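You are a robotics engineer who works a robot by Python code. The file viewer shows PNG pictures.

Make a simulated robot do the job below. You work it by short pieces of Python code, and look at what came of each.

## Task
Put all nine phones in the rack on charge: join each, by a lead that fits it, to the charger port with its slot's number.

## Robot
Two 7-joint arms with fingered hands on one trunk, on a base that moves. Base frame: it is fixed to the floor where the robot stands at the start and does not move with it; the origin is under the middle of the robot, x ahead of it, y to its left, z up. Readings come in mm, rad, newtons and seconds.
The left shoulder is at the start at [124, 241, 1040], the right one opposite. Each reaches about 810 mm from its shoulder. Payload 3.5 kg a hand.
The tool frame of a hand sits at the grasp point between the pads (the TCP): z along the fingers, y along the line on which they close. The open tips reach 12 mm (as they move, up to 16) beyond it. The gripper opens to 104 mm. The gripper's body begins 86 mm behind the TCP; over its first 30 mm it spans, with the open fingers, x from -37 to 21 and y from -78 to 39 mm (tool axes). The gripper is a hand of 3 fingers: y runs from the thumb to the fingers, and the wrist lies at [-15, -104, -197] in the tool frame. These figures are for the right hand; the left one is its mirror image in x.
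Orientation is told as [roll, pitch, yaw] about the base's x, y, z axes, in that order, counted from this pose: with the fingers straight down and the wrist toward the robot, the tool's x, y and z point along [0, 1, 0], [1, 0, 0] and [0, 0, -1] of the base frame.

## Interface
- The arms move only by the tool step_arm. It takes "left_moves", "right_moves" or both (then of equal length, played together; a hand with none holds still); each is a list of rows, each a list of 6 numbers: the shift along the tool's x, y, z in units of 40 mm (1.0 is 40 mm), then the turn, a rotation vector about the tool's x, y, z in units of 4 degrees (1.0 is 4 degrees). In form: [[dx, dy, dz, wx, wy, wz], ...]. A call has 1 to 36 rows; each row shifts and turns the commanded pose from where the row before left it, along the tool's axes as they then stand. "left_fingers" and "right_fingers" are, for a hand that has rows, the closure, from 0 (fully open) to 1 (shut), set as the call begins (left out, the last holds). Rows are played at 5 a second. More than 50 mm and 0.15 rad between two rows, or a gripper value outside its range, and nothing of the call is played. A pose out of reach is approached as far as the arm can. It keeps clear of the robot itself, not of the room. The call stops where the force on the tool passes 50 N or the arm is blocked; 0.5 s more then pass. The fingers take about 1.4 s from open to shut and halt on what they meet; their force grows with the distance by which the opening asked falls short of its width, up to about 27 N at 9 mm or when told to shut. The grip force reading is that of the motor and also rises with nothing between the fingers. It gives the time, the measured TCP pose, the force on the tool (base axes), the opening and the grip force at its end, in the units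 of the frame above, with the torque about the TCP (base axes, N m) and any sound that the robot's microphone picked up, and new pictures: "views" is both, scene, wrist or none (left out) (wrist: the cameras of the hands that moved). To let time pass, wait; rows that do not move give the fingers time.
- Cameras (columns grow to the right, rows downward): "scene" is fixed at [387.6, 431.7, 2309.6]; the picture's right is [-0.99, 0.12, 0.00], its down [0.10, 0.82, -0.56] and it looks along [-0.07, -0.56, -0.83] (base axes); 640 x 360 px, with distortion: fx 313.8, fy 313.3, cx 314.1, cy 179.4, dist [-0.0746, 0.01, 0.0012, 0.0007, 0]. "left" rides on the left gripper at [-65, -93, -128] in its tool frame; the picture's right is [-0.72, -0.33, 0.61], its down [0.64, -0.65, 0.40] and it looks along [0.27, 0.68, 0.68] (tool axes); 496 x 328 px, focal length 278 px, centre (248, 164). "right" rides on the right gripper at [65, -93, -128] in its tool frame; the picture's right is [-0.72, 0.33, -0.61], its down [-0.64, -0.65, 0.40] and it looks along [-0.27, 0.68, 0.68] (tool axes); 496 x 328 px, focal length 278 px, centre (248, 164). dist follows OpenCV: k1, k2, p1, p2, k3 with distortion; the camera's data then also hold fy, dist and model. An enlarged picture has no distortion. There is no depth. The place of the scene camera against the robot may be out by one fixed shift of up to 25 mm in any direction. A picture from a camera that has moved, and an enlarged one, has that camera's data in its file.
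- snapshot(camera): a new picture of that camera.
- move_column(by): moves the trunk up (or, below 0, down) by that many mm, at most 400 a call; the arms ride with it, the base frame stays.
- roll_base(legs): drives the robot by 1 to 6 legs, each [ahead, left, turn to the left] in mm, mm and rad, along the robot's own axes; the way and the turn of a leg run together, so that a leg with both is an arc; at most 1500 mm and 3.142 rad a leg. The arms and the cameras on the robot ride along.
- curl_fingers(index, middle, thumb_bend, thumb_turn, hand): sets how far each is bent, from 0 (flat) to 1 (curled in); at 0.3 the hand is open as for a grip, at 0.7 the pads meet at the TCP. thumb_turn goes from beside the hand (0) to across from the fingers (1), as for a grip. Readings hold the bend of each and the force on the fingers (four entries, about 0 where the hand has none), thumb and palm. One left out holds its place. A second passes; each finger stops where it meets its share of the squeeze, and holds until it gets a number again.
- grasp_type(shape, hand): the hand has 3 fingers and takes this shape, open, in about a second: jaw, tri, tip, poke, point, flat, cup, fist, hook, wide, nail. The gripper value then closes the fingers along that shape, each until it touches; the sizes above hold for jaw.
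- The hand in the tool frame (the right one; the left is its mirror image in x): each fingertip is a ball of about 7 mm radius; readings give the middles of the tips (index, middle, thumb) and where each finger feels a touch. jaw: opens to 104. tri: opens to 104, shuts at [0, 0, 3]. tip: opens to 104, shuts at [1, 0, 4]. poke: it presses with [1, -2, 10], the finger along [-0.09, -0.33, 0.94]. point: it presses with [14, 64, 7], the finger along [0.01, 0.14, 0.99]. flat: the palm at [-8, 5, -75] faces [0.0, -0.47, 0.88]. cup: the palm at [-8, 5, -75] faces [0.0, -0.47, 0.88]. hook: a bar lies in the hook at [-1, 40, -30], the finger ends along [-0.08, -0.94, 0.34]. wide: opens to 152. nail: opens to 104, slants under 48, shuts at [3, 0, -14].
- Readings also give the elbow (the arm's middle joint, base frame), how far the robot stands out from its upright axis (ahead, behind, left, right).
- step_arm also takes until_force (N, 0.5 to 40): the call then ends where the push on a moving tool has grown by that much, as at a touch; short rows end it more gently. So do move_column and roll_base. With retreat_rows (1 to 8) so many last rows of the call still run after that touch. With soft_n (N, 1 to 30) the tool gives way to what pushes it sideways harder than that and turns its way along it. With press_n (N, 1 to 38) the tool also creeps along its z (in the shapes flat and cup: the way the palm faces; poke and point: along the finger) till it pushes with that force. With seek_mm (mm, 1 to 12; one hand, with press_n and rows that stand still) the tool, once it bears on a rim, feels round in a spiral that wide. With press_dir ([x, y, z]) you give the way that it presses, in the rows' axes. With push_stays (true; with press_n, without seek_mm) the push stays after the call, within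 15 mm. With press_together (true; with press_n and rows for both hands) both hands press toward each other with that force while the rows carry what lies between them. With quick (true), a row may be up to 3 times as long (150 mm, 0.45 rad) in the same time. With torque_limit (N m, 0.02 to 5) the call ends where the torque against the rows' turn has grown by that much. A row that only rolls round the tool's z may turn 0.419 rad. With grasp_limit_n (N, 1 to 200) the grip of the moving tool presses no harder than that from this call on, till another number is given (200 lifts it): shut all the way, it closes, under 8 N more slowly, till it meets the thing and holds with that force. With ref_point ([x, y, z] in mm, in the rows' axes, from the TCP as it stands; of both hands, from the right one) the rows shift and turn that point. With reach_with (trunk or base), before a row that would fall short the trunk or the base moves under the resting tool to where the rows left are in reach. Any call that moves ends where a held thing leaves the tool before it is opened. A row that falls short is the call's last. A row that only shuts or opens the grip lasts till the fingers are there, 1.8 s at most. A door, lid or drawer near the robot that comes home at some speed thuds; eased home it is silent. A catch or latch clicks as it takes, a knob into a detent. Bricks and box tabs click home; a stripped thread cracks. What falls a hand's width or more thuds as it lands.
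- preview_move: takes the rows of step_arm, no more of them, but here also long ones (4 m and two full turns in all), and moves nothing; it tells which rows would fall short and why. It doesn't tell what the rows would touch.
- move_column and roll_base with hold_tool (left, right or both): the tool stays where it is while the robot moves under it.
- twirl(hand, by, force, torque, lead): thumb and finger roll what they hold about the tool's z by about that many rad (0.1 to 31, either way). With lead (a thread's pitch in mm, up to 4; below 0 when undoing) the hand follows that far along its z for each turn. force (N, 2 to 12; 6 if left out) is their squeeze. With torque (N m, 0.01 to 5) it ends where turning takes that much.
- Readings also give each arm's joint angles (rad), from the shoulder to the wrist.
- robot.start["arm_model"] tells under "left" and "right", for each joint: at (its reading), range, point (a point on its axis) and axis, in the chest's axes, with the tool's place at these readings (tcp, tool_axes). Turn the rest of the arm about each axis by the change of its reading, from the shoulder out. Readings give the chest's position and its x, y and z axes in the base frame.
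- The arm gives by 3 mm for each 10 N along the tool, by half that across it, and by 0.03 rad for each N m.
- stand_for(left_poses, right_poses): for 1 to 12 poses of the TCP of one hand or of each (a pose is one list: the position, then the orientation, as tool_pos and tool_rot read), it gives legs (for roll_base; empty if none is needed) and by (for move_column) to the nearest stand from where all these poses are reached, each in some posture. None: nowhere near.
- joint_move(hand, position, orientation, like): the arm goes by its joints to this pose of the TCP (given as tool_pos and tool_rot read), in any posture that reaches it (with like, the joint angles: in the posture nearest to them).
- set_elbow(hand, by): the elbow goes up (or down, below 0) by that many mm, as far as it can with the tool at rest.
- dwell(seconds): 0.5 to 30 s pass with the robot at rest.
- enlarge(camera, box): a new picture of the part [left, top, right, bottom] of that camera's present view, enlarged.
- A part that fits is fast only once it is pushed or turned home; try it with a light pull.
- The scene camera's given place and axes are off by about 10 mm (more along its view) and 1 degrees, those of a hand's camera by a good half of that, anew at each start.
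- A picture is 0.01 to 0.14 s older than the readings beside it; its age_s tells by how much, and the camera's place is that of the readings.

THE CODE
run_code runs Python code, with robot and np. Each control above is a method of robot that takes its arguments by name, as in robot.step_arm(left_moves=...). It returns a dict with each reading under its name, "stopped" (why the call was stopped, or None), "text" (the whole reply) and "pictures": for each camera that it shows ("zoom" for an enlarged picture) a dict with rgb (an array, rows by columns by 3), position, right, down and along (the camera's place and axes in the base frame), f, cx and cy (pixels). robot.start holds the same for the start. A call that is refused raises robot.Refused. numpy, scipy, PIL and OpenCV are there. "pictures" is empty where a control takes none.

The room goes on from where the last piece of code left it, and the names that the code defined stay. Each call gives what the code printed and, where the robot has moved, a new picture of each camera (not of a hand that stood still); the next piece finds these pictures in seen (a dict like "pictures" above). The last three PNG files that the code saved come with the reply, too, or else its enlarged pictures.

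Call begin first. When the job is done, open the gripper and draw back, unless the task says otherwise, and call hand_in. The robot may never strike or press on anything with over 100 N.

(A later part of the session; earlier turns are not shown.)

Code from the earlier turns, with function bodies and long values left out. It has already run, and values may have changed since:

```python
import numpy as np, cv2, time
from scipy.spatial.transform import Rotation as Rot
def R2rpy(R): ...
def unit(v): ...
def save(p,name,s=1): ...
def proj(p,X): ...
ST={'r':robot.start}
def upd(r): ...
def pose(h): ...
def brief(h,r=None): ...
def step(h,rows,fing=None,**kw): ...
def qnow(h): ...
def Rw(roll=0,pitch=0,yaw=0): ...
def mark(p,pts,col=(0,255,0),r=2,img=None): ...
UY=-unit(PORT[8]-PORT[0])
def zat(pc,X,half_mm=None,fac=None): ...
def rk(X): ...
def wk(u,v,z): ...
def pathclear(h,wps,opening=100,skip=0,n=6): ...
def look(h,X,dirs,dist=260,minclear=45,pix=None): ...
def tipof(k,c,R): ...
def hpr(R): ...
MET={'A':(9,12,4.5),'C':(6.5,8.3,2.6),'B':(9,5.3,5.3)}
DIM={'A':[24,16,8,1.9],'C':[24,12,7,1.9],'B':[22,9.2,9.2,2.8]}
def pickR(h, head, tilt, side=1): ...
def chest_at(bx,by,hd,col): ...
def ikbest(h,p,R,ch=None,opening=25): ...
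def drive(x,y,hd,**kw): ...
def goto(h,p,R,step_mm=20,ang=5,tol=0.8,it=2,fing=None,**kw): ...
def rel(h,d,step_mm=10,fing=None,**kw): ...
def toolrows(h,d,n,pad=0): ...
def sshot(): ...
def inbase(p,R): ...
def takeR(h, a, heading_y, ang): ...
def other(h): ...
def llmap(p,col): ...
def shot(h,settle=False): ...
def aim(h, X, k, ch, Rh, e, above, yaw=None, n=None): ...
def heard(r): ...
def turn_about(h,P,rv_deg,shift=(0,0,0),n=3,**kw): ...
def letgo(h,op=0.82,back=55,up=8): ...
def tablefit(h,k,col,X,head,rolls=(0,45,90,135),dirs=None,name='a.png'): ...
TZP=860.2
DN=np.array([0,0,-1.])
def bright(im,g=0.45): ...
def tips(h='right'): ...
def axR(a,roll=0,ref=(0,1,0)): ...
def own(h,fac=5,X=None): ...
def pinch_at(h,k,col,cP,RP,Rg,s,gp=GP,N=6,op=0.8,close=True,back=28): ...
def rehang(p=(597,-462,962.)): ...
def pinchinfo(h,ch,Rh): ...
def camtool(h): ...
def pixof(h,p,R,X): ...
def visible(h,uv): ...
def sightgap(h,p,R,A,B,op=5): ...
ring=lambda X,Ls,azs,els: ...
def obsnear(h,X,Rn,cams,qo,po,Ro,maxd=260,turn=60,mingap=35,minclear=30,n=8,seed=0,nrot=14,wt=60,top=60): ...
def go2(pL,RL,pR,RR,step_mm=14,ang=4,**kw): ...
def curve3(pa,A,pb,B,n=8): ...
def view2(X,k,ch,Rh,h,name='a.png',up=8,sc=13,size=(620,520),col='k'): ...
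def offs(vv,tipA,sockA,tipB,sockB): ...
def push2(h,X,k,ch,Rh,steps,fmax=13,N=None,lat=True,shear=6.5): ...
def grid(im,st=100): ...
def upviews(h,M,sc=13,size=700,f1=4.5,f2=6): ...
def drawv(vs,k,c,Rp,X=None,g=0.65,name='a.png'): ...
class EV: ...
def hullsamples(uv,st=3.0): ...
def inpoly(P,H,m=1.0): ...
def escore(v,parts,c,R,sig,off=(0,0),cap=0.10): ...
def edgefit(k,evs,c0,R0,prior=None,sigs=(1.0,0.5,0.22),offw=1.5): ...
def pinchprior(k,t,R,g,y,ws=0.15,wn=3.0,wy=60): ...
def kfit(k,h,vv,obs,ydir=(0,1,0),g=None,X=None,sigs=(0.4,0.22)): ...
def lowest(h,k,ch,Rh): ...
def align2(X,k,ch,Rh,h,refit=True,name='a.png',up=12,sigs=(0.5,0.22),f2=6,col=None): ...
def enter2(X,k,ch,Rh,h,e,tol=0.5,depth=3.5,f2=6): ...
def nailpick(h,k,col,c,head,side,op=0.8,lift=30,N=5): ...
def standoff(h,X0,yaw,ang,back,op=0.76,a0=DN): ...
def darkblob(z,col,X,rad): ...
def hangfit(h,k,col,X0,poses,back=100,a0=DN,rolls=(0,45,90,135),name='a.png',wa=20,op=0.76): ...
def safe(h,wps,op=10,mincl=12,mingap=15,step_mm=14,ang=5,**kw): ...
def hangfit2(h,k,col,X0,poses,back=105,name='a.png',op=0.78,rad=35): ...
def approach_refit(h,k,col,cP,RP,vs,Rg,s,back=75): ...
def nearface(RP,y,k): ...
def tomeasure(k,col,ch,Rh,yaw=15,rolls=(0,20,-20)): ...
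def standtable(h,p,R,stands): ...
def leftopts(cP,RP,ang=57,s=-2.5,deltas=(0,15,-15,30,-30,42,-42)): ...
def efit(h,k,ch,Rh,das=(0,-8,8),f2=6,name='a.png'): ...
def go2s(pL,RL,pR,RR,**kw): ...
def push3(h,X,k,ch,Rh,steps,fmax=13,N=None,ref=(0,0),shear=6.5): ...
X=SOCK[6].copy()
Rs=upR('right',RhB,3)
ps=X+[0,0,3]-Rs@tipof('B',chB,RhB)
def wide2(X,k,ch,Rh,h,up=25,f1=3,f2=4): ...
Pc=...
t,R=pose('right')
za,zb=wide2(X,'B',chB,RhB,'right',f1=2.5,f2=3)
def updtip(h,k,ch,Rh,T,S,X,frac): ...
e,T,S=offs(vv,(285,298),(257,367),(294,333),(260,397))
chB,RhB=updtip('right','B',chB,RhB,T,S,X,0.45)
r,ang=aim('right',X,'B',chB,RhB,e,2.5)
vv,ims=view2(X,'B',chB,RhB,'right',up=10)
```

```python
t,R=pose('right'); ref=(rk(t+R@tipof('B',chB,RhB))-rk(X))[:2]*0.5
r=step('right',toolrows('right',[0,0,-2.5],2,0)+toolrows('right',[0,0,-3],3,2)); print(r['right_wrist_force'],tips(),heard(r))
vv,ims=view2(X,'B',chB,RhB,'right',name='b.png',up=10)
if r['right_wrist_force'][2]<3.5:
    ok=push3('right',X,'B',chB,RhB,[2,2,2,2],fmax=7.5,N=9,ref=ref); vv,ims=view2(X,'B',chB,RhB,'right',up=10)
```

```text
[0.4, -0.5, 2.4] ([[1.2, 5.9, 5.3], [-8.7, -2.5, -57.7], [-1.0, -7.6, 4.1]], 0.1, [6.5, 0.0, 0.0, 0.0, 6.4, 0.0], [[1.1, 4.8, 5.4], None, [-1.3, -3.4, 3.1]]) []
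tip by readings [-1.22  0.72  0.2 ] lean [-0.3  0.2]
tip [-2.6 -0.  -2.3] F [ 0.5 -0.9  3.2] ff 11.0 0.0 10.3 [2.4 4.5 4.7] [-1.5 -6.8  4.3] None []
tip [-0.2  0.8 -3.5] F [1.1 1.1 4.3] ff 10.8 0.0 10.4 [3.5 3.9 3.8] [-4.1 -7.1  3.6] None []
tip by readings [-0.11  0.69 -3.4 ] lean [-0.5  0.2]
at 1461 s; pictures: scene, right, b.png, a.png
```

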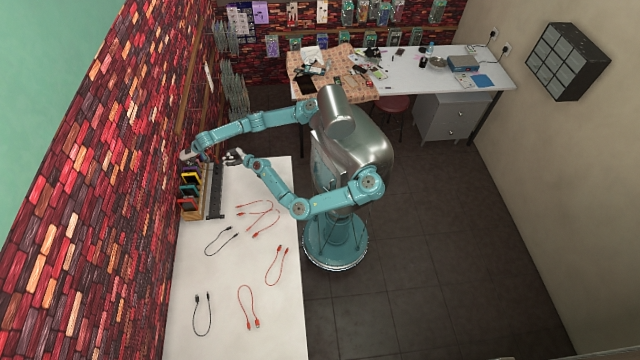

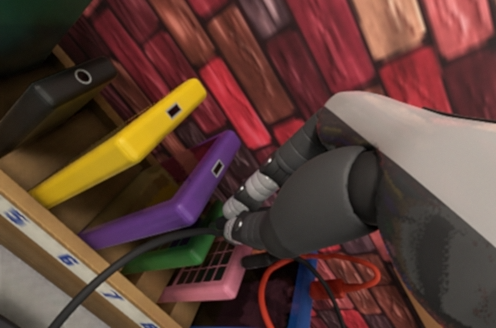

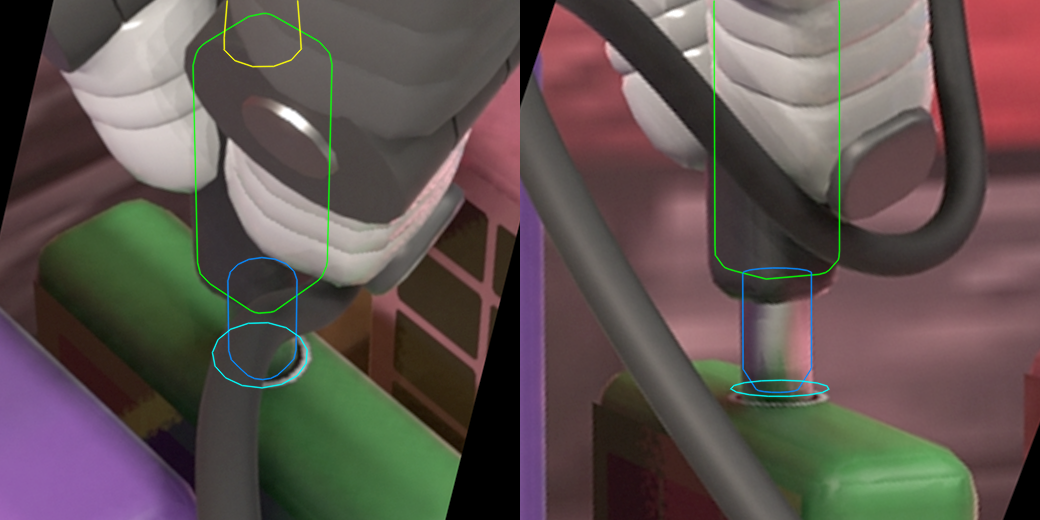

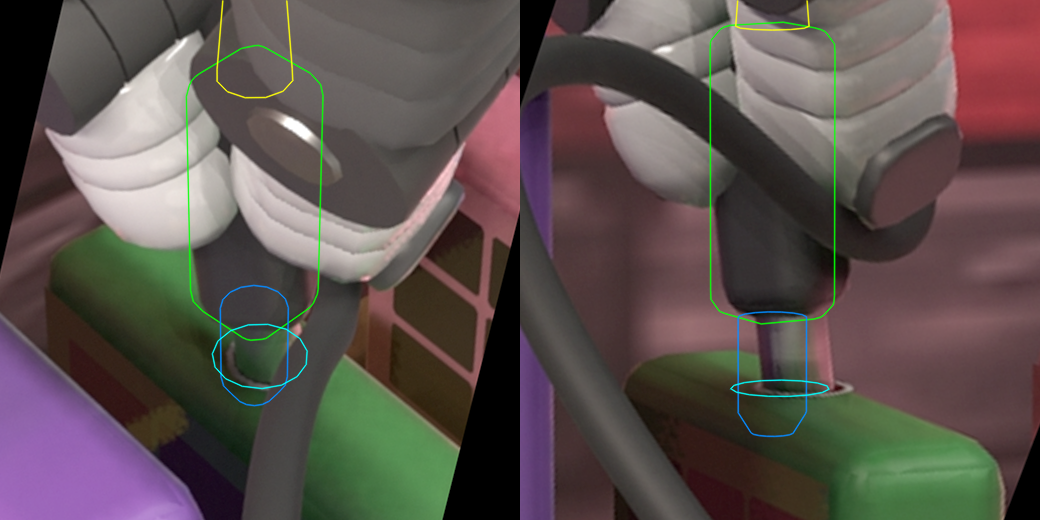

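```python
r=step('right',[[0.0]*6]*4,None,grasp_limit_n=4); print(r['right_wrist_force'],tips())
r=step('right',[[0.0]*6]*4); print(r['right_wrist_force'],tips())
vv,ims=view2(X,'B',chB,RhB,'right',up=10)
```

```text
[-0.6, 0.3, 5.5] ([[1.4, 4.5, 5.0], [-9.1, -3.0, -57.2], [-4.0, -8.1, 3.6]], 0.1, [7.3, 0.0, 0.0, 0.0, 7.1, 0.0], [[0.7, 4.0, 4.8], None, [-2.3, -3.5, 3.7]])
[0.4, -0.1, 4.7] ([[1.4, 4.5, 5.0], [-8.5, -2.9, -55.8], [-4.0, -8.1, 3.6]], 0.1, [7.1, 0.0, 0.1, 0.0, 6.9, 0.1], [[1.0, 3.6, 4.7], None, [-2.0, -4.7, 3.9]])
tip by readings [-0.13  0.83 -3.31] lean [-0.4  0.2]
at 1463 s; pictures: scene, a.png
```

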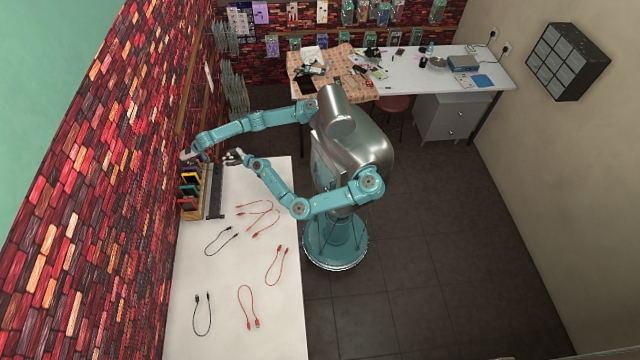

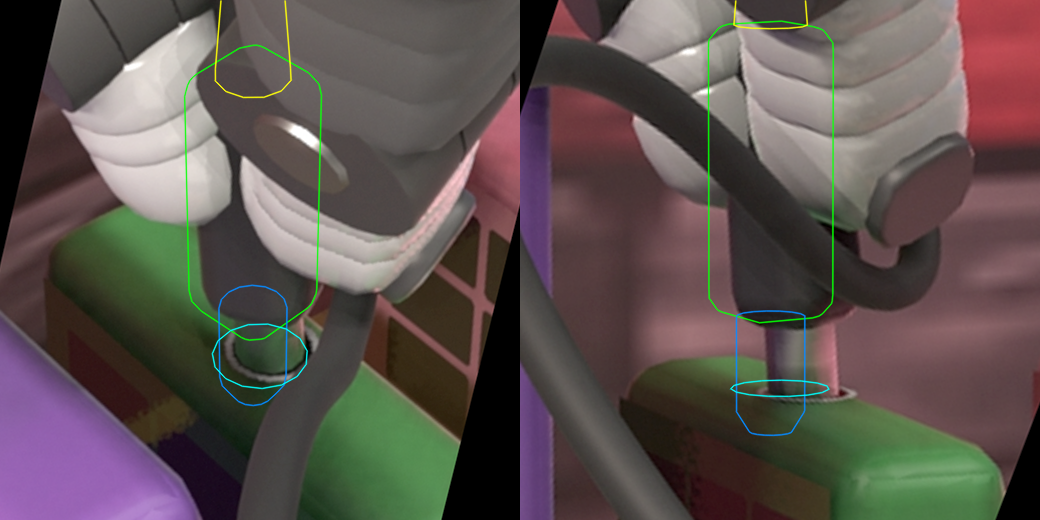

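```python
t,R=pose('right'); P=t+R@[-1.3,-1.8,4.3]
r=turn_about('right',P,[0,0,12],shift=-0.8*UY,n=4); r=step('right',[[0.0]*6]*2); print(r['right_wrist_force'],tips(),heard(r))
vv,ims=view2(X,'B',chB,RhB,'right',up=10)
```

```text
[-0.8, 0.2, 3.5] ([[1.4, 4.5, 5.0], [-8.5, -2.9, -55.8], [-1.9, -8.5, 4.0]], 0.1, [6.9, 0.0, 0.1, 0.0, 6.8, 0.0], [[1.1, 3.9, 3.6], None, [-0.8, -5.3, 4.5]]) []
tip by readings [ 0.3   0.75 -3.19] lean [-0.5 -0.1]
at 1465 s; pictures: scene, right, a.png
```

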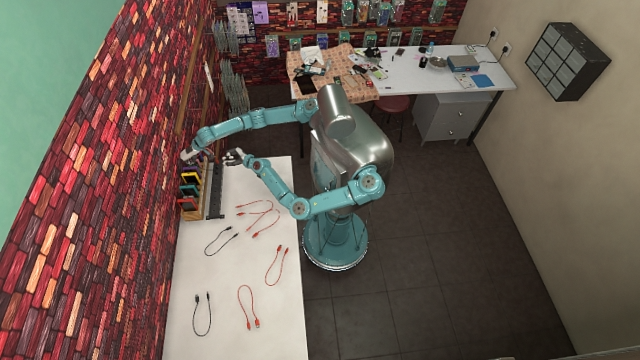

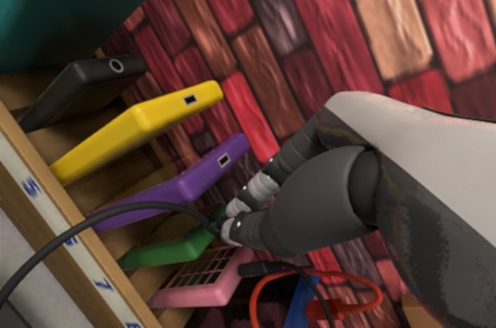

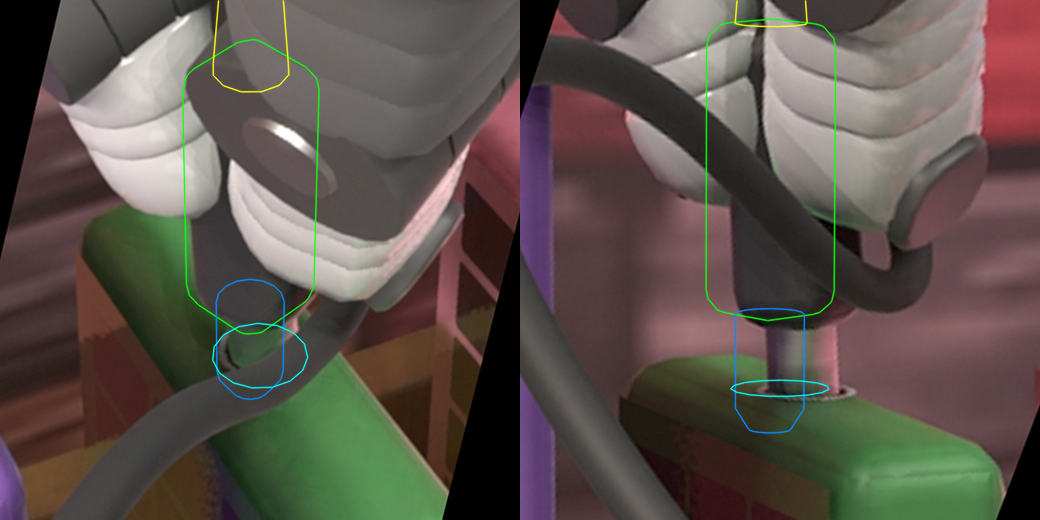

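```python
ok=push3('right',X,'B',chB,RhB,[3,3,2.5,2,2,1.5],fmax=11.5,N=7,ref=np.array([0.0,0.2])); vv,ims=view2(X,'B',chB,RhB,'right',up=10)
```

```text
tip [-1.1 -0.2 -5.3] F [0.2 0.7 7.4] ff 10.3 0.1 10.3 [0.5 3.4 3.7] [-3.  -8.2  2.9] None []
tip [ 0.3 -0.3 -5.7] F [-1.7  0.8  8.4] ff 10.6 0.1 10.8 [0.5 3.4 3.7] [-3.  -8.2  2.9] None []
tip [ 0.9 -0.4 -9.6] F [-0.1  0.6  8.4] ff 10.6 0.0 10.4 [0.5 3.4 3.7] [-3.  -8.2  2.9] None ['heard: snap']
tip by readings [ 0.49  0.13 -9.75] lean [-0.7 -0.1]
at 1467 s; pictures: scene, right, a.png
```

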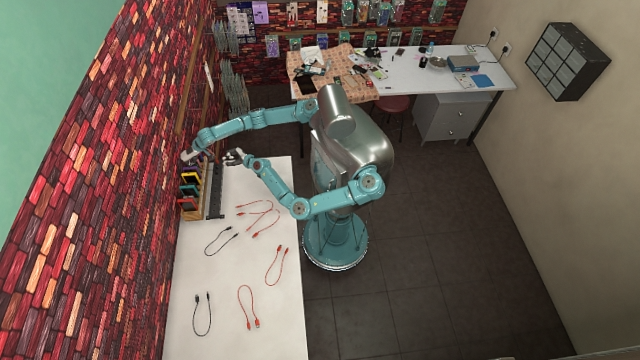

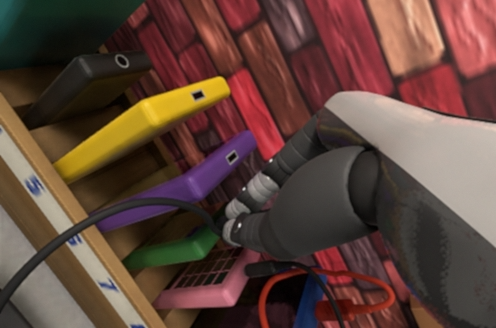

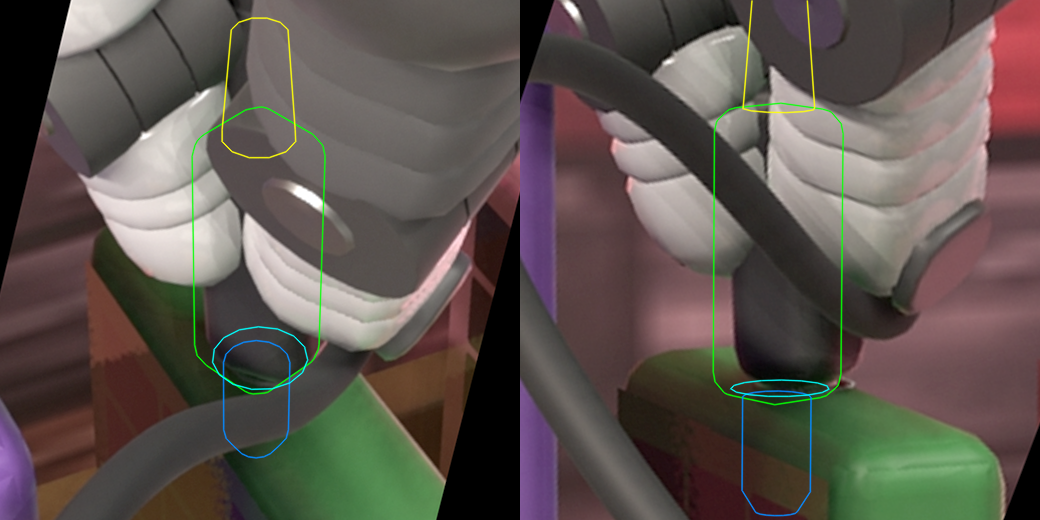

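```python
r=step('right',[[0.0]*6]*2,None,grasp_limit_n=5); r=letgo('right',op=0.84,back=45,up=5); a=zat(shot('left'),X+[0,0,25],fac=3)['rgb']
t,R=pose('right'); safe('right',[(t+[-10,25,50],R),(t+[-120,30,80],R)],op=17,step_mm=10,mingap=10,until_force=3)
b=zat(shot('left'),X+[-30,0,0],fac=2)['rgb']; c=zat(sshot(),wk(50,-230,980),fac=8)['rgb'][:328]
save(bright(np.hstack([a,b,c]),0.75),'a.png',1)
```

```text
unload [0.2, 0.8, 1.4]
right t 1473.4 pos [ 875.2 -617.6 1055.7] rpy [-13.6  -5.   14.7] F [-0.3  0.2 -0.3] w 14.8 gf 0.0 stop None
at 1481 s; pictures: scene, right, a.png
```

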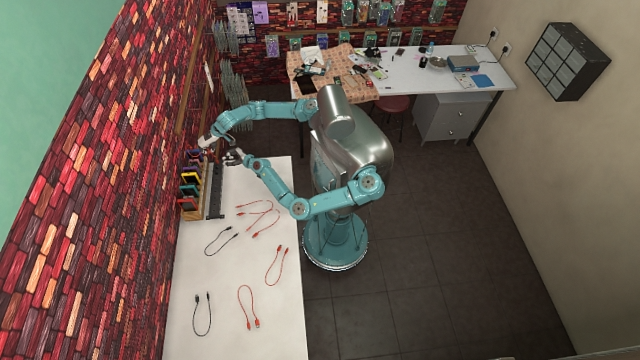

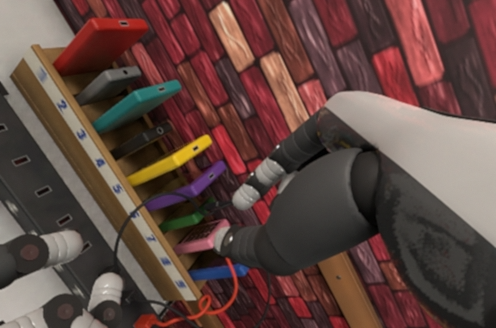

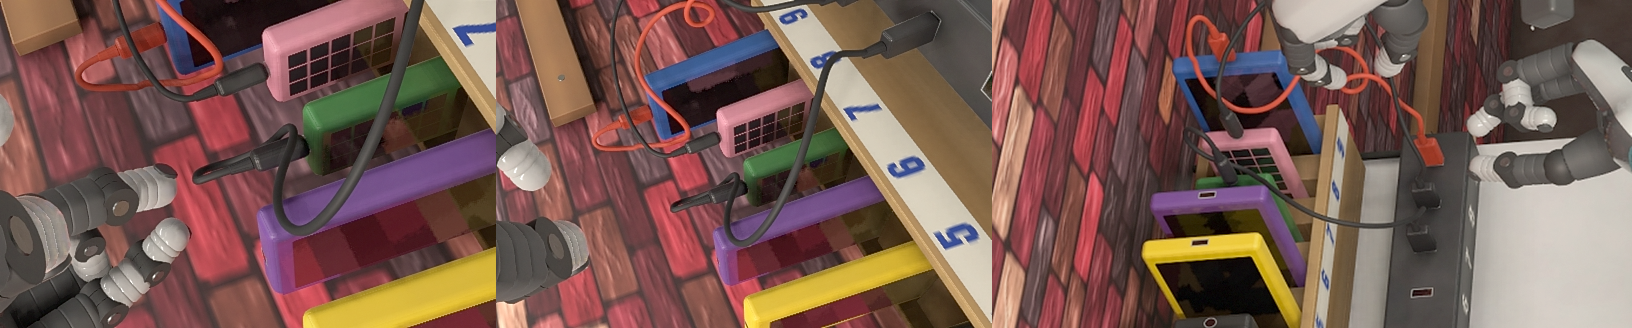

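```python
QR=[1.2,0.6,-1.1,2.1,0.7,-1.1,-0.2]
def rest(h,z=1120):
    p,R=inbase([470,200 if h=='left' else -220,z],Rw(40,0,-70) if h=='left' else Rw(-20,0,60)); t,R0_=pose(h)
    safe(h,([(t+[-30,0,1060-t[2]],R0_)] if t[2]<1040 else [])+[(p,R)],op=20,step_mm=22,ang=6)
rest('left'); rest('right'); drive(102,-300,0.1)
pc=look('right',np.array([560,-360,865.]),[(-0.3,0,1),(-0.2,-0.3,1)],330,minclear=40)
z=zat(pc,np.array([570,-350,865.]),fac=1.6); z2=zat(pc,np.array([530,-370,865.]),fac=5); save(np.hstack([z['rgb'],z2['rgb']]),'a.png',1.4)
```

```text
base [97.9, -297.2, 0.103] None
at 1492 s; pictures: scene, right, left, a.png
```

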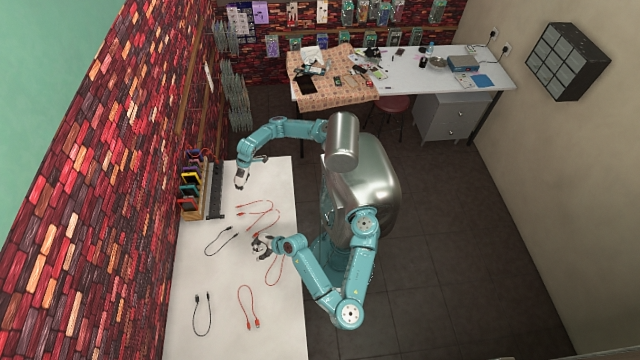

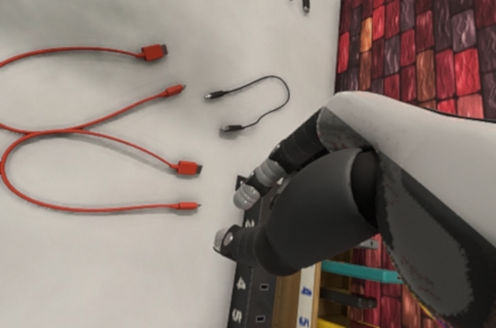

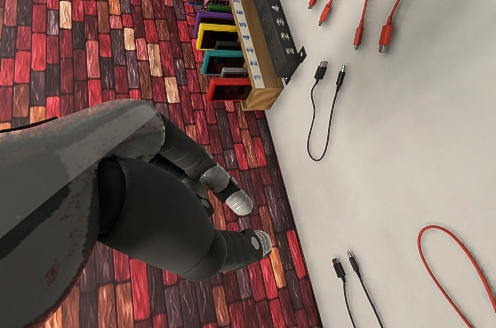

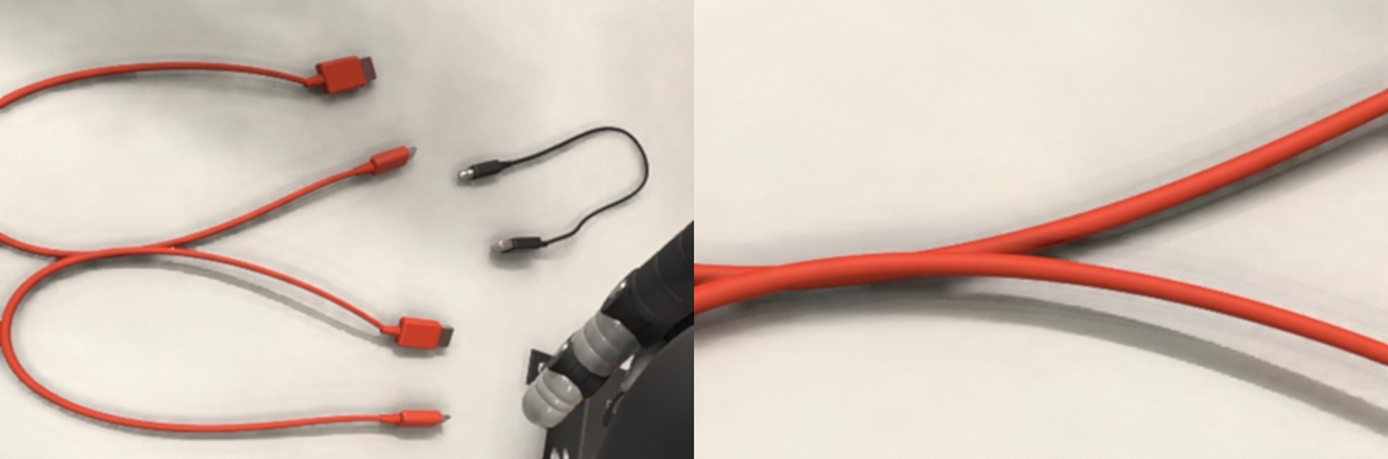

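```python
cC,RC,vs=tablefit('right','C','r',np.array([667,-425,TZP+6]),15,rolls=(60,90,120))
hd_=hpr(RC)[0]; Rg=pickR('right',hd_,30,1); print(np.degrees(R2rpy(Rg)))
for st in [(-300,0.1,340),(-200,0,340),(-100,0,340),(-100,-0.3,340),(-200,-0.3,340),(-200,-0.6,340),(0,-0.3,340),(-100,-0.3,250)]:
    res=ikbest('right',cC,Rg,chest_at(102,*st)); print(st,None if res is None else (round(res[0],2),res[1].round(2)))
```

```text
-651 [ 661.15 -426.07  867.2 ] [ 8.96 -1.79 73.81] [ 0.28  0.16 -0.13 -0.25]
-651 [ 661.18 -426.09  867.2 ] [ 9.   -1.66 73.78] [ 0.24  0.15 -0.15 -0.27]
-608 [ 661.26 -425.59  866.2 ] [  4.16 -19.89 138.09] [ 0.29  0.28 -0.05 -0.4 ]
[ 30.     0.   -81.04]
(-300, 0.1, 340) (np.float64(0.38), array([ 1.48,  0.31, -2.04,  1.55, -2.36,  1.62,  0.03]))
(-200, 0, 340) (np.float64(0.44), array([ 0.44,  0.05, -0.39,  1.61, -0.57, -1.57,  1.87]))
(-100, 0, 340) (np.float64(0.52), array([ 0.41,  0.27, -0.28,  1.67, -0.36, -1.49,  1.82]))
(-100, -0.3, 340) (np.float64(0.59), array([ 0.82,  0.2 , -0.88,  1.29, -0.13, -1.42,  2.06]))
(-200, -0.3, 340) (np.float64(0.44), array([ 1.46,  0.04, -2.04,  1.21, -2.43,  1.35, -0.3 ]))
(-200, -0.6, 340) None
(0, -0.3, 340) (np.float64(0.74), array([ 0.83,  0.34, -0.77,  1.23, -0.03, -1.24,  1.93]))
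(-100, -0.3, 250) (np.float64(0.39), array([ 1.64,  0.42, -1.83,  1.6 , -2.48,  1.48, -0.48]))
at 1496 s; pictures: scene, right, a.png
```

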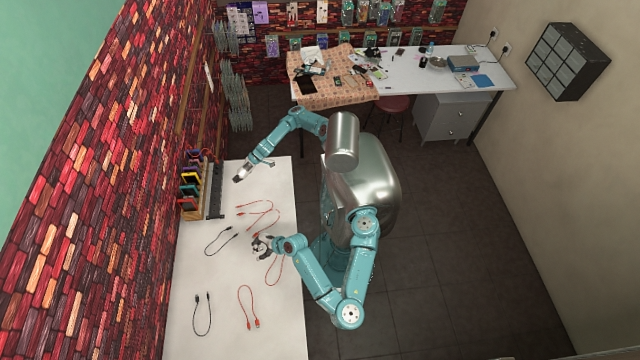

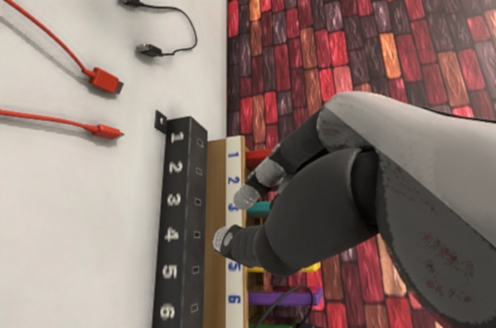

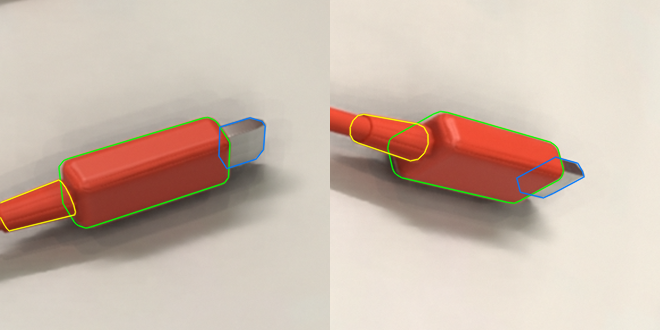

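```python
def nailpick(h,k,col,c,head,side,tilt=0,op=0.8,lift=30,N=5,s=0,via=None):
    Rg=pickR(h,head,tilt,side); gn=np.array([3.0,-0.8,-14.5])*[1 if h=='right' else -1,1,1]; d=np.array([np.cos(np.radians(head)),np.sin(np.radians(head)),0]); pg=np.r_[(c+d*s)[:2],TZP+8+tilt/40]-Rg@gn
    t,R=pose(h); top=np.r_[pg[:2],pg[2]+110]; wps=([] if via is None else [(top+[0,0,40],via)])+[(top,Rg),(pg+[0,0,25],Rg)]
    e,cl,q=pathclear(h,wps+[(pg,Rg)],20)
    if e>2: raise RuntimeError(f'no reach {e:.1f} {q}')
    if ST['r'][h+'_shape']!='nail': upd(robot.grasp_type(shape='nail',hand=h))
    safe(h,wps[:-1],op=20,step_mm=25,ang=7,fing=op,grasp_limit_n=N); r=goto(h,*wps[-1],15,it=1); r=goto(h,pg+[0,0,5],Rg,6,it=2,tol=0.7,until_force=3)
    ims=[own(h,4,gn)['rgb']]; pd=[float(x) for x in Rg.T@DN]
    r=step(h,[[0.0]*6]*6,press_n=3,press_dir=pd); t,R=pose(h); print('on table',t-pg,r[h+'_wrist_force'],r['stopped'],tips(h)[:3]); ims.append(own(h,4,gn)['rgb'])
    r=step(h,[[0.0]*6]*6,1.0,grasp_limit_n=N,press_n=3,press_dir=pd); t,R=pose(h); print('shut',t-pg,r[h+'_wrist_force'],tips(h)); ims.append(own(h,4,gn)['rgb'])
    r=rel(h,[0,0,lift],8); print('lifted',r['stopped'],tips(h)); ims.append(own(h,4,gn)['rgb'])
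    save(bright(np.vstack([np.hstack(ims[:2]),np.hstack(ims[2:])]),0.75),'a.png',1.0)
rest('right'); drive(102,-60,-0.2)
nailpick('right','C','r',cC,hd_,1,tilt=30,s=-3,via=Rw(10,0,-20))
```

```text
base [105.8, -63.2, -0.185] None
on table [-0.4  -1.09  3.71] [-0.3, -0.7, 1.6] None ([[3.2, 17.7, -13.0], [-9.5, -3.7, -47.6], [3.3, -18.3, -15.2]], 21.0, [0.0, 0.0, 0.1, 0.1, 2.6, 0.1])
shut [ 1.2  -1.19  0.61] [0.2, -0.9, 2.9] ([[3.2, 6.7, -13.8], [-8.5, -2.4, -56.7], [3.3, -10.3, -16.1]], 4.0, [4.2, 0.0, 0.0, 0.1, 3.9, 0.0], [[0.4, 1.3, -11.6], None, [2.9, -5.5, -16.5]])
lifted None ([[3.2, 6.7, -13.8], [-8.5, -2.4, -56.7], [3.3, -10.3, -16.1]], 3.7, [3.2, 0.0, 0.0, 0.0, 3.2, 0.0], [[2.3, 1.8, -13.3], None, [2.7, -5.3, -15.6]])
at 1517 s; pictures: scene, right, left, a.png
```

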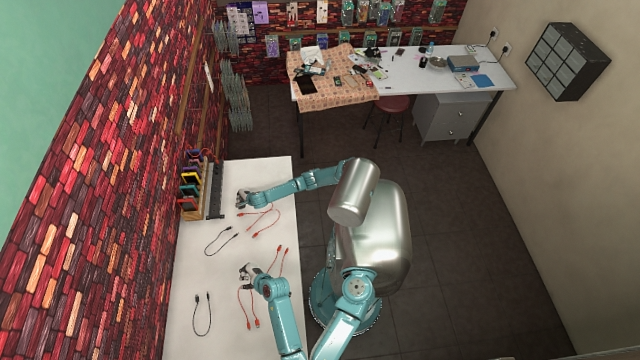

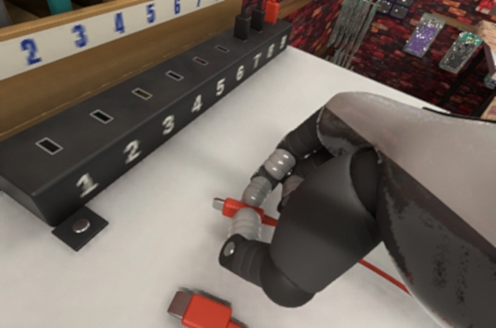

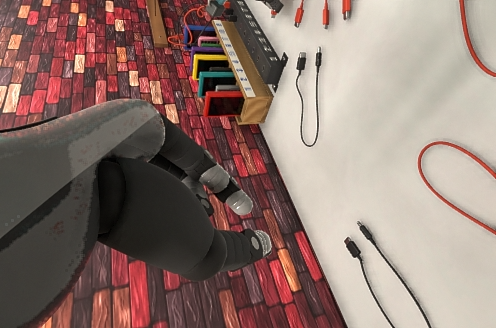

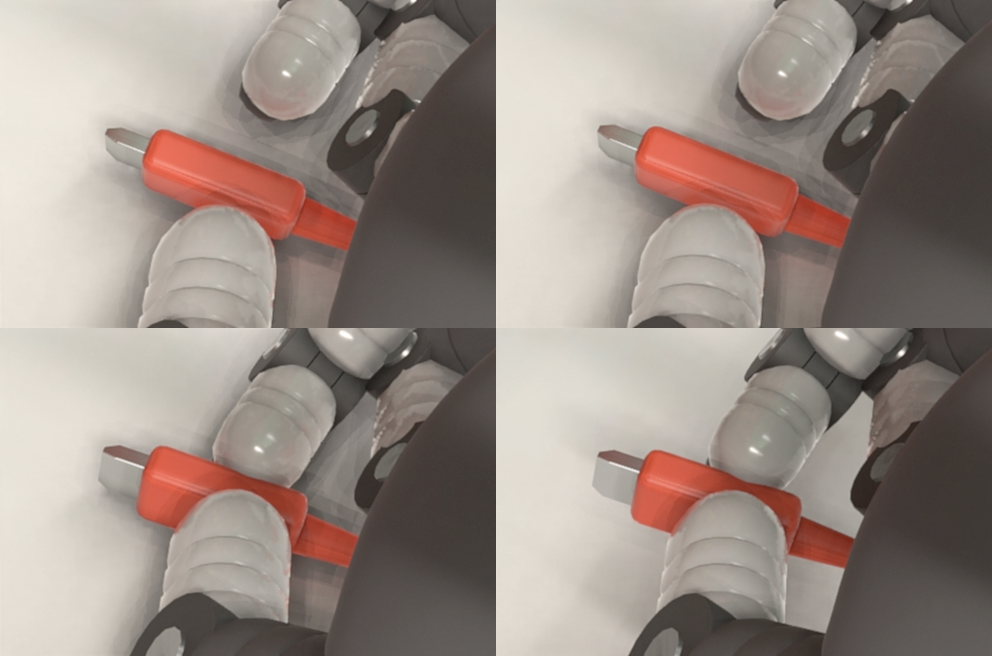

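```python
t,R=pose('right')
safe('right',[(np.array([620,-420,1000.]),Rw(35,0,-65)),(np.array([600,-400,1130.]),Rw(45,-5,-35))],step_mm=12,ang=4,grasp_limit_n=6); print(tips()); a=zat(sshot(),np.array([580,-370,900.]),fac=6)['rgb']
safe('right',[(np.array([600,-330,1270.]),Rw(58,-10,0))],step_mm=12,ang=4); print(tips(),qnow('right')); b=zat(sshot(),np.array([580,-340,960.]),fac=5)['rgb']
save(np.hstack([a,b]),'a.png',1.1)
```

```text
([[3.2, 6.7, -13.8], [-8.8, -3.0, -58.2], [3.8, -10.8, -15.5]], 2.8, [4.7, 0.1, 0.0, 0.0, 4.6, 0.0], [[2.0, 2.3, -11.9], None, [2.3, -5.5, -13.8]])
([[3.2, 6.7, -13.8], [-8.8, -1.6, -59.1], [3.8, -10.5, -14.5]], 2.5, [4.8, 0.0, 0.0, 0.1, 4.9, 0.0], [[3.4, 1.9, -11.8], None, [3.2, -4.7, -14.5]]) [ 1.1   0.74 -0.3   1.71  1.59 -1.24  0.74]
at 1526 s; pictures: scene, right, a.png
```

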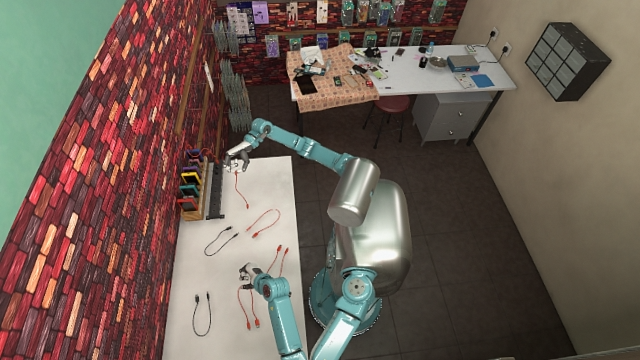

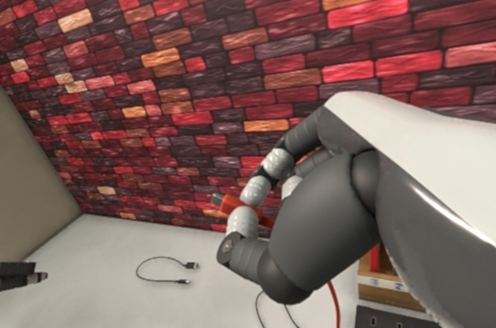

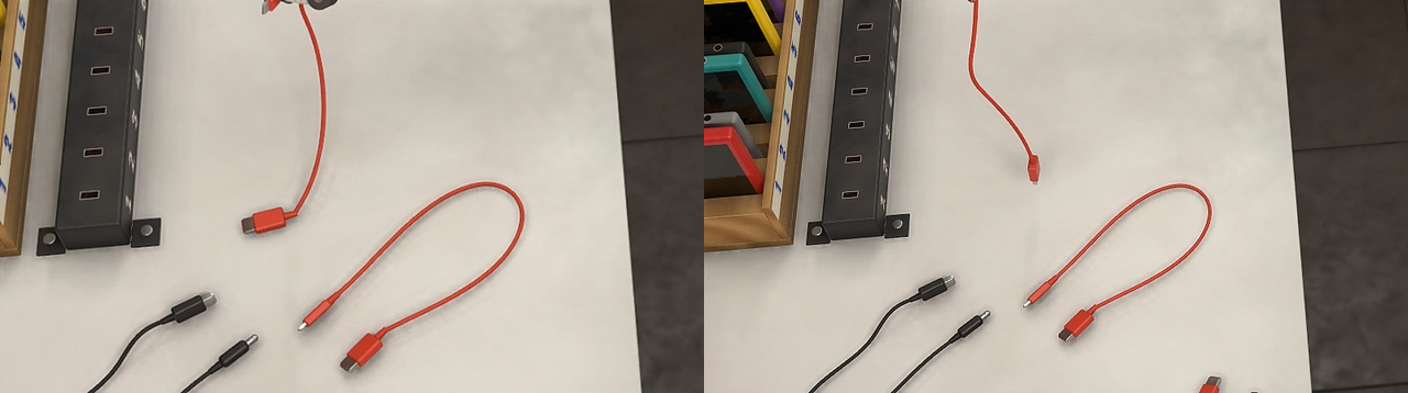

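```python
def locate_hang(h,col,drop=330,rad=70):
    t,R=pose(h); Xg=t-[0,0,drop]; o=other(h); zs=zat(sshot(),Xg,fac=7); pl=shot(o); zl=zat(pl,Xg,half_mm=110)
    g=np.arange(-rad,rad+1,3.); G=Xg+np.stack(np.meshgrid(g,g,np.arange(-30,45,3.),indexing='ij'),-1).reshape(-1,3); G=G[G[:,2]>TZP+30]; sc=np.zeros(len(G))
    for z in (zs,zl):
        L=np.asarray(llmap(z,col),np.float32); L=cv2.GaussianBlur(L,(0,0),4*z['f']/np.linalg.norm(Xg-z['position'])); uv=proj(z,G); ok=(uv[:,0]>0)&(uv[:,0]<L.shape[1]-1)&(uv[:,1]>0)&(uv[:,1]<L.shape[0]-1)
        s=np.full(len(G),L.min()); s[ok]=L[uv[ok,1].astype(int),uv[ok,0].astype(int)]; sc+=s
    X0=G[sc.argmax()]; print('hanging plug near',X0); save(np.hstack([mark(zl,[X0],r=5),mark(zs,[X0],r=5)[:328]]),'b.png'); return X0
safe('right',[inbase([470,20,1280],Rw(58,-10,20))],step_mm=12); drive(102,-560,0); print(tips())
safe('left',[inbase([400,190,1080],takeR('left',DN,-95,35))],op=20,fing=0.76); upd(robot.dwell(seconds=3))
X0=locate_hang('right','r')
```

```text
base [106.6, -550.7, 0.019] None
([[4.6, 7.1, -13.7], [-8.8, -1.6, -59.1], [3.0, -10.8, -15.3]], 2.3, [4.9, 0.1, 0.0, 0.0, 5.0, 0.0], [[3.4, 1.7, -10.8], None, [1.4, -4.7, -12.2]])
hanging plug near [ 600.5 -576.3  924.4]
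at 1539 s; pictures: scene, right, left, b.png
```

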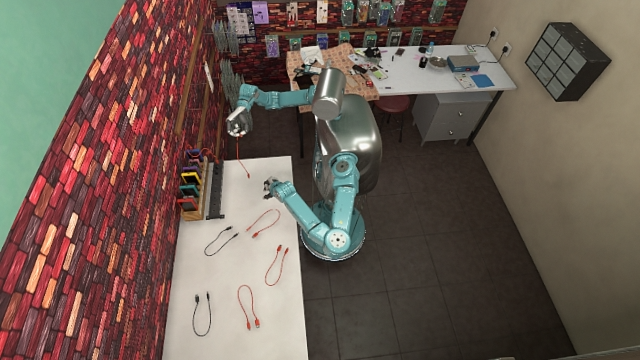

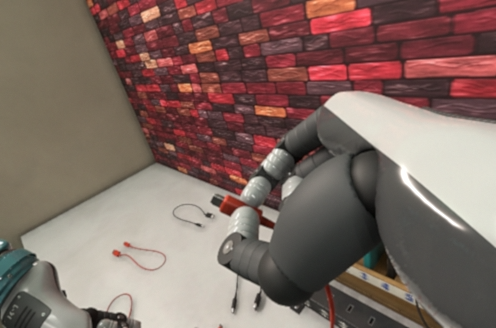

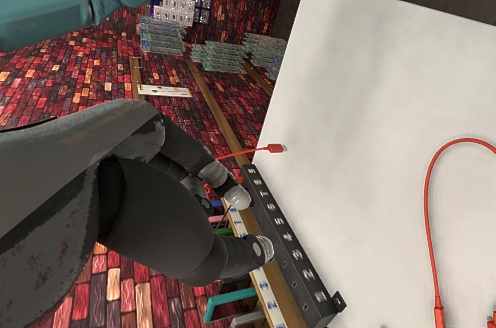

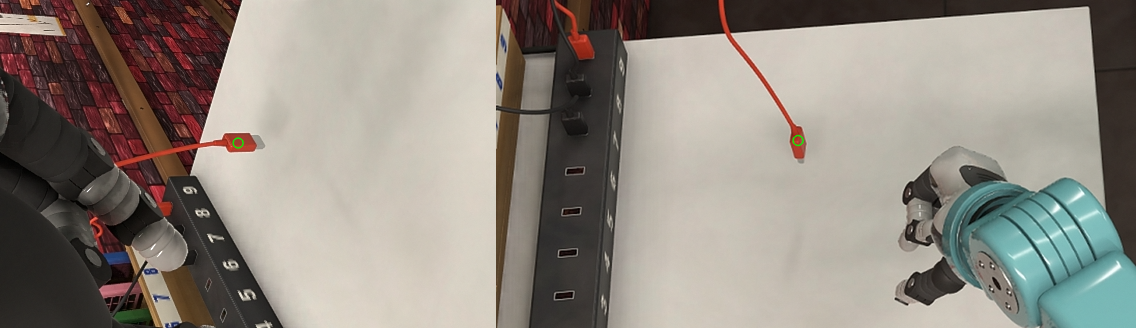

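```python
cP,RP,vs=hangfit2('left','A','r',X0,((-110,30),(-65,30)),rad=14); opts=leftopts(cP,RP); print(tips())
```

```text
standoff 0.0 144 69 [ 1.3   0.55 -1.31  1.95  1.31 -0.94 -0.78]
standoff 0.0 144 86 [ 1.25  0.21 -1.36  2.    0.52 -1.46  0.31]
-744.7 [ 600.49 -572.46  924.67] [ 0. -0. -1.] face 177 [-0.24 -0.27  0.42  0.2 ]
-743.7 [ 599.94 -572.35  925.05] [-0. -0. -1.] face 177 [-0.23  0.06  0.28  0.1 ]
-743.4 [ 599.89 -572.3   925.07] [ 0. -0. -1.] face 177 [-0.28  0.09  0.28  0.06]
0 delta 30 rpy [ 57.  -0. -33.] cl 55 jm 0.24 gap 141 [ 1.26 -0.15 -1.84  1.43  0.14 -1.77  0.75]
1 delta -30 rpy [  57.    0. -153.] cl 55 jm 0.32 gap 197 [ 1.09  0.38 -1.25  1.19  2.18 -1.09 -2.68]
2 delta 42 rpy [ 57.  -0. -45.] cl 55 jm 0.36 gap 174 [ 1.23 -0.01 -1.81  1.61  0.01 -1.65  0.63]
3 delta -42 rpy [  57.   -0. -141.] cl 55 jm 0.35 gap 192 [ 1.62  0.39 -2.21  1.42  0.27  0.56 -0.18]
([[3.7, 6.3, -13.4], [-8.8, -1.6, -59.1], [2.8, -10.9, -15.4]], 2.7, [4.4, 0.0, 0.0, 0.0, 4.5, 0.0], [[4.2, 2.2, -14.4], None, [4.2, -4.2, -15.1]])
at 1545 s; pictures: scene, left, a.png
```

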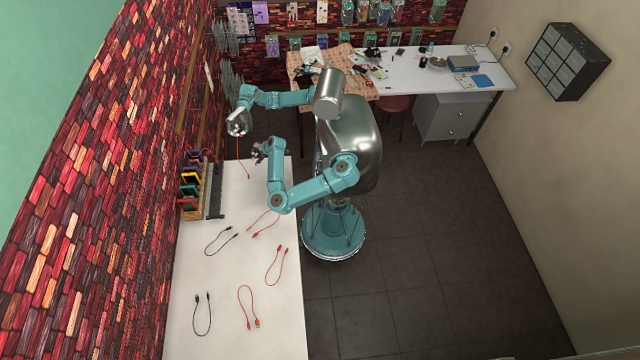

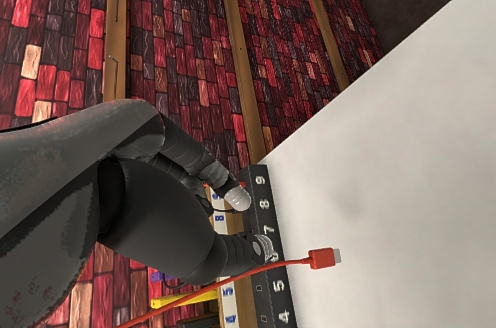

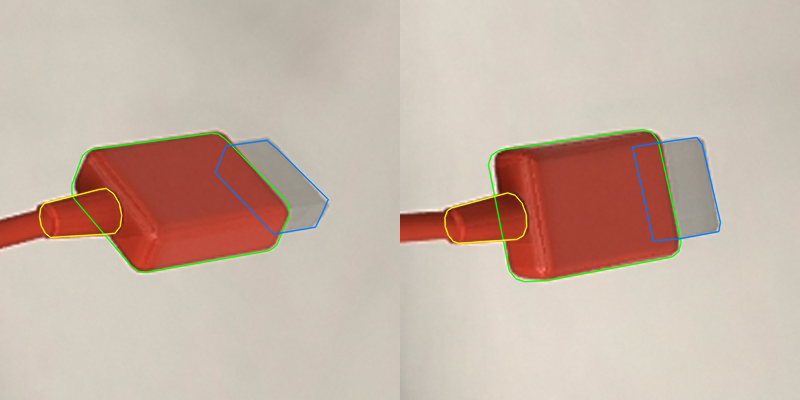

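```python
def takeA(col,cP,RP,yaw,ang=57):
    Rg=takeR('left',RP[:,0],yaw,ang); t,R=pose('left'); mid=R@Rot.from_rotvec(Rot.from_matrix(R.T@Rg).as_rotvec()*0.5).as_matrix(); safe('left',[(cP-mid[:,2]*110,mid),(cP-Rg[:,2]*80,Rg)],20,step_mm=20)
    pinch_at('left','A',col,cP,RP,Rg,-3,gp=np.array([-0.5,-0.8,3.6]),N=3,op=0.75); r=step('left',[[0.0]*6]*3,None,grasp_limit_n=6); print(tips('left'),qnow('left'))
    a=np.array([-np.sin(np.radians(ang+3)),0,np.cos(np.radians(ang+3))]); return np.array([-0.6,-1.2,3.7])+a*3.5,axR(a,90,[0,1,0])
chA,RhA=takeA('r',cP,RP,-150)
```

```text
tool err [0.32 0.05 0.63] image off [2.53 1.75] total [-0.39 -1.92  2.87]
now [-0.06  0.05  1.82]
([[-1.0, 8.3, 5.2], [9.7, -3.2, -51.9], [-0.3, -11.1, 2.9]], 2.3, [3.6, 0.1, 0.0, 0.0, 3.6, 0.0], [[-0.9, 3.2, 5.3], None, [-0.5, -4.7, 2.7]])
([[-1.0, 8.3, 5.2], [9.7, -3.2, -51.9], [-0.3, -11.1, 2.9]], 2.3, [3.6, 0.0, 0.0, 0.0, 3.6, 0.0], [[-1.1, 3.3, 5.1], None, [-0.7, -4.8, 2.8]])
([[-1.0, 8.3, 5.2], [8.0, -2.6, -57.0], [-0.3, -11.1, 2.9]], 0.0, [6.2, 0.0, 0.1, 0.0, 6.2, 0.1], [[-1.0, 3.4, 5.6], None, [-0.9, -4.5, 4.1]]) [ 1.15  0.45 -1.39  1.29  2.28 -0.94 -2.67]
at 1558 s; pictures: scene, left, a.png
```

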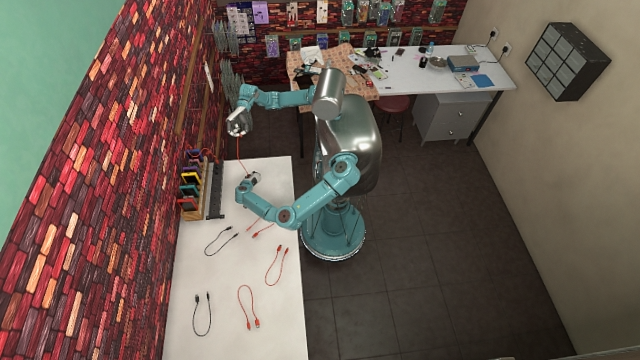

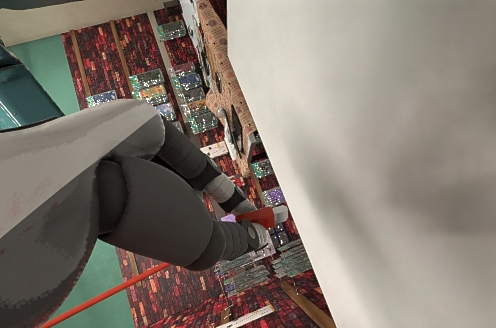

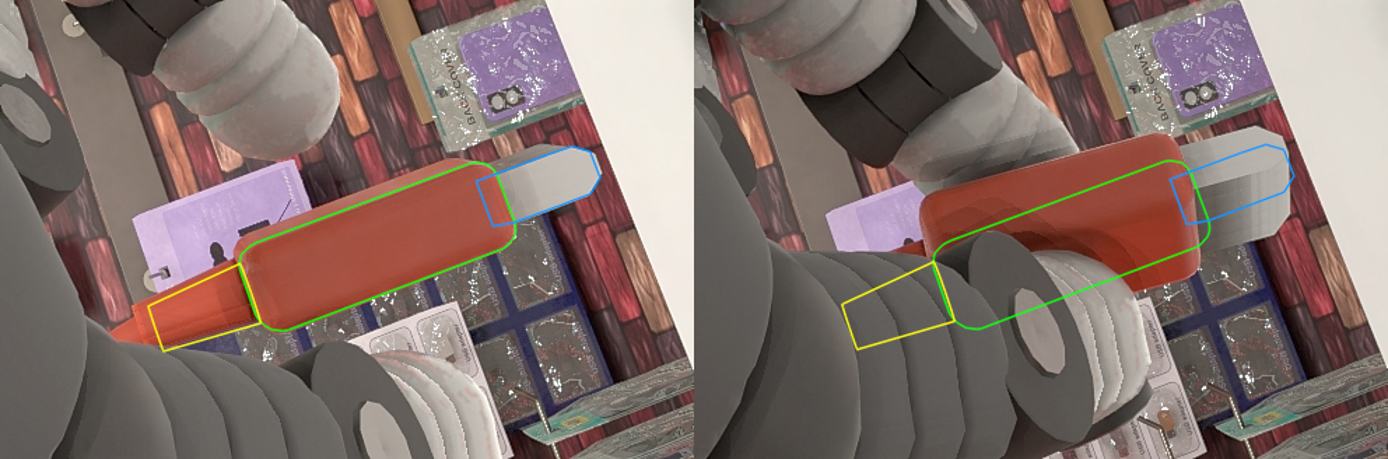

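```python
safe('right',[inbase([460,-50,1180],Rw(50,-12,20)),inbase([490,-130,1060],Rw(35,-15,23))],step_mm=10,ang=3)
safe('left',[inbase([500,15,975],Rw(57,0,-92))],step_mm=10,ang=3); safe('right',[inbase([500,-140,935],Rw(33,-15,23))],step_mm=10); print(tips(),tips('left'))
chA,RhA,vv=efit('left','A',chA,RhA,das=(0,-10,10))
```

```text
([[3.6, 6.8, -12.2], [-8.8, -1.6, -59.1], [3.2, -11.4, -14.5]], 2.3, [5.1, 0.1, 0.1, 0.0, 5.1, 0.0], [[3.1, 1.9, -12.6], None, [3.3, -5.6, -14.2]]) ([[-1.0, 7.8, 4.9], [8.1, -2.1, -58.3], [-0.9, -11.3, 2.4]], 0.0, [7.4, 0.1, 0.1, 0.1, 7.3, 0.0], [[-0.6, 3.1, 3.5], None, [-0.9, -5.5, 2.3]])
0 -70.9 [-3.36 -1.98  5.04] [-0.85 -0.06  0.52] [ 0.49  0.65 -0.01 -0.53]
-10 -67.1 [-3.23 -2.41  4.8 ] [-0.85 -0.05  0.52] [ 0.66  0.79  0.23 -0.25]
10 -69.4 [-3.59 -1.43  4.9 ] [-0.84 -0.07  0.53] [ 0.16  0.54 -0.05 -0.79]
pinch centre in plug frame [-2.8 -0.1 -0.1] pinch line [ 0.02 -0.11 -0.99]
at 1572 s; pictures: scene, right, left, a.png
```

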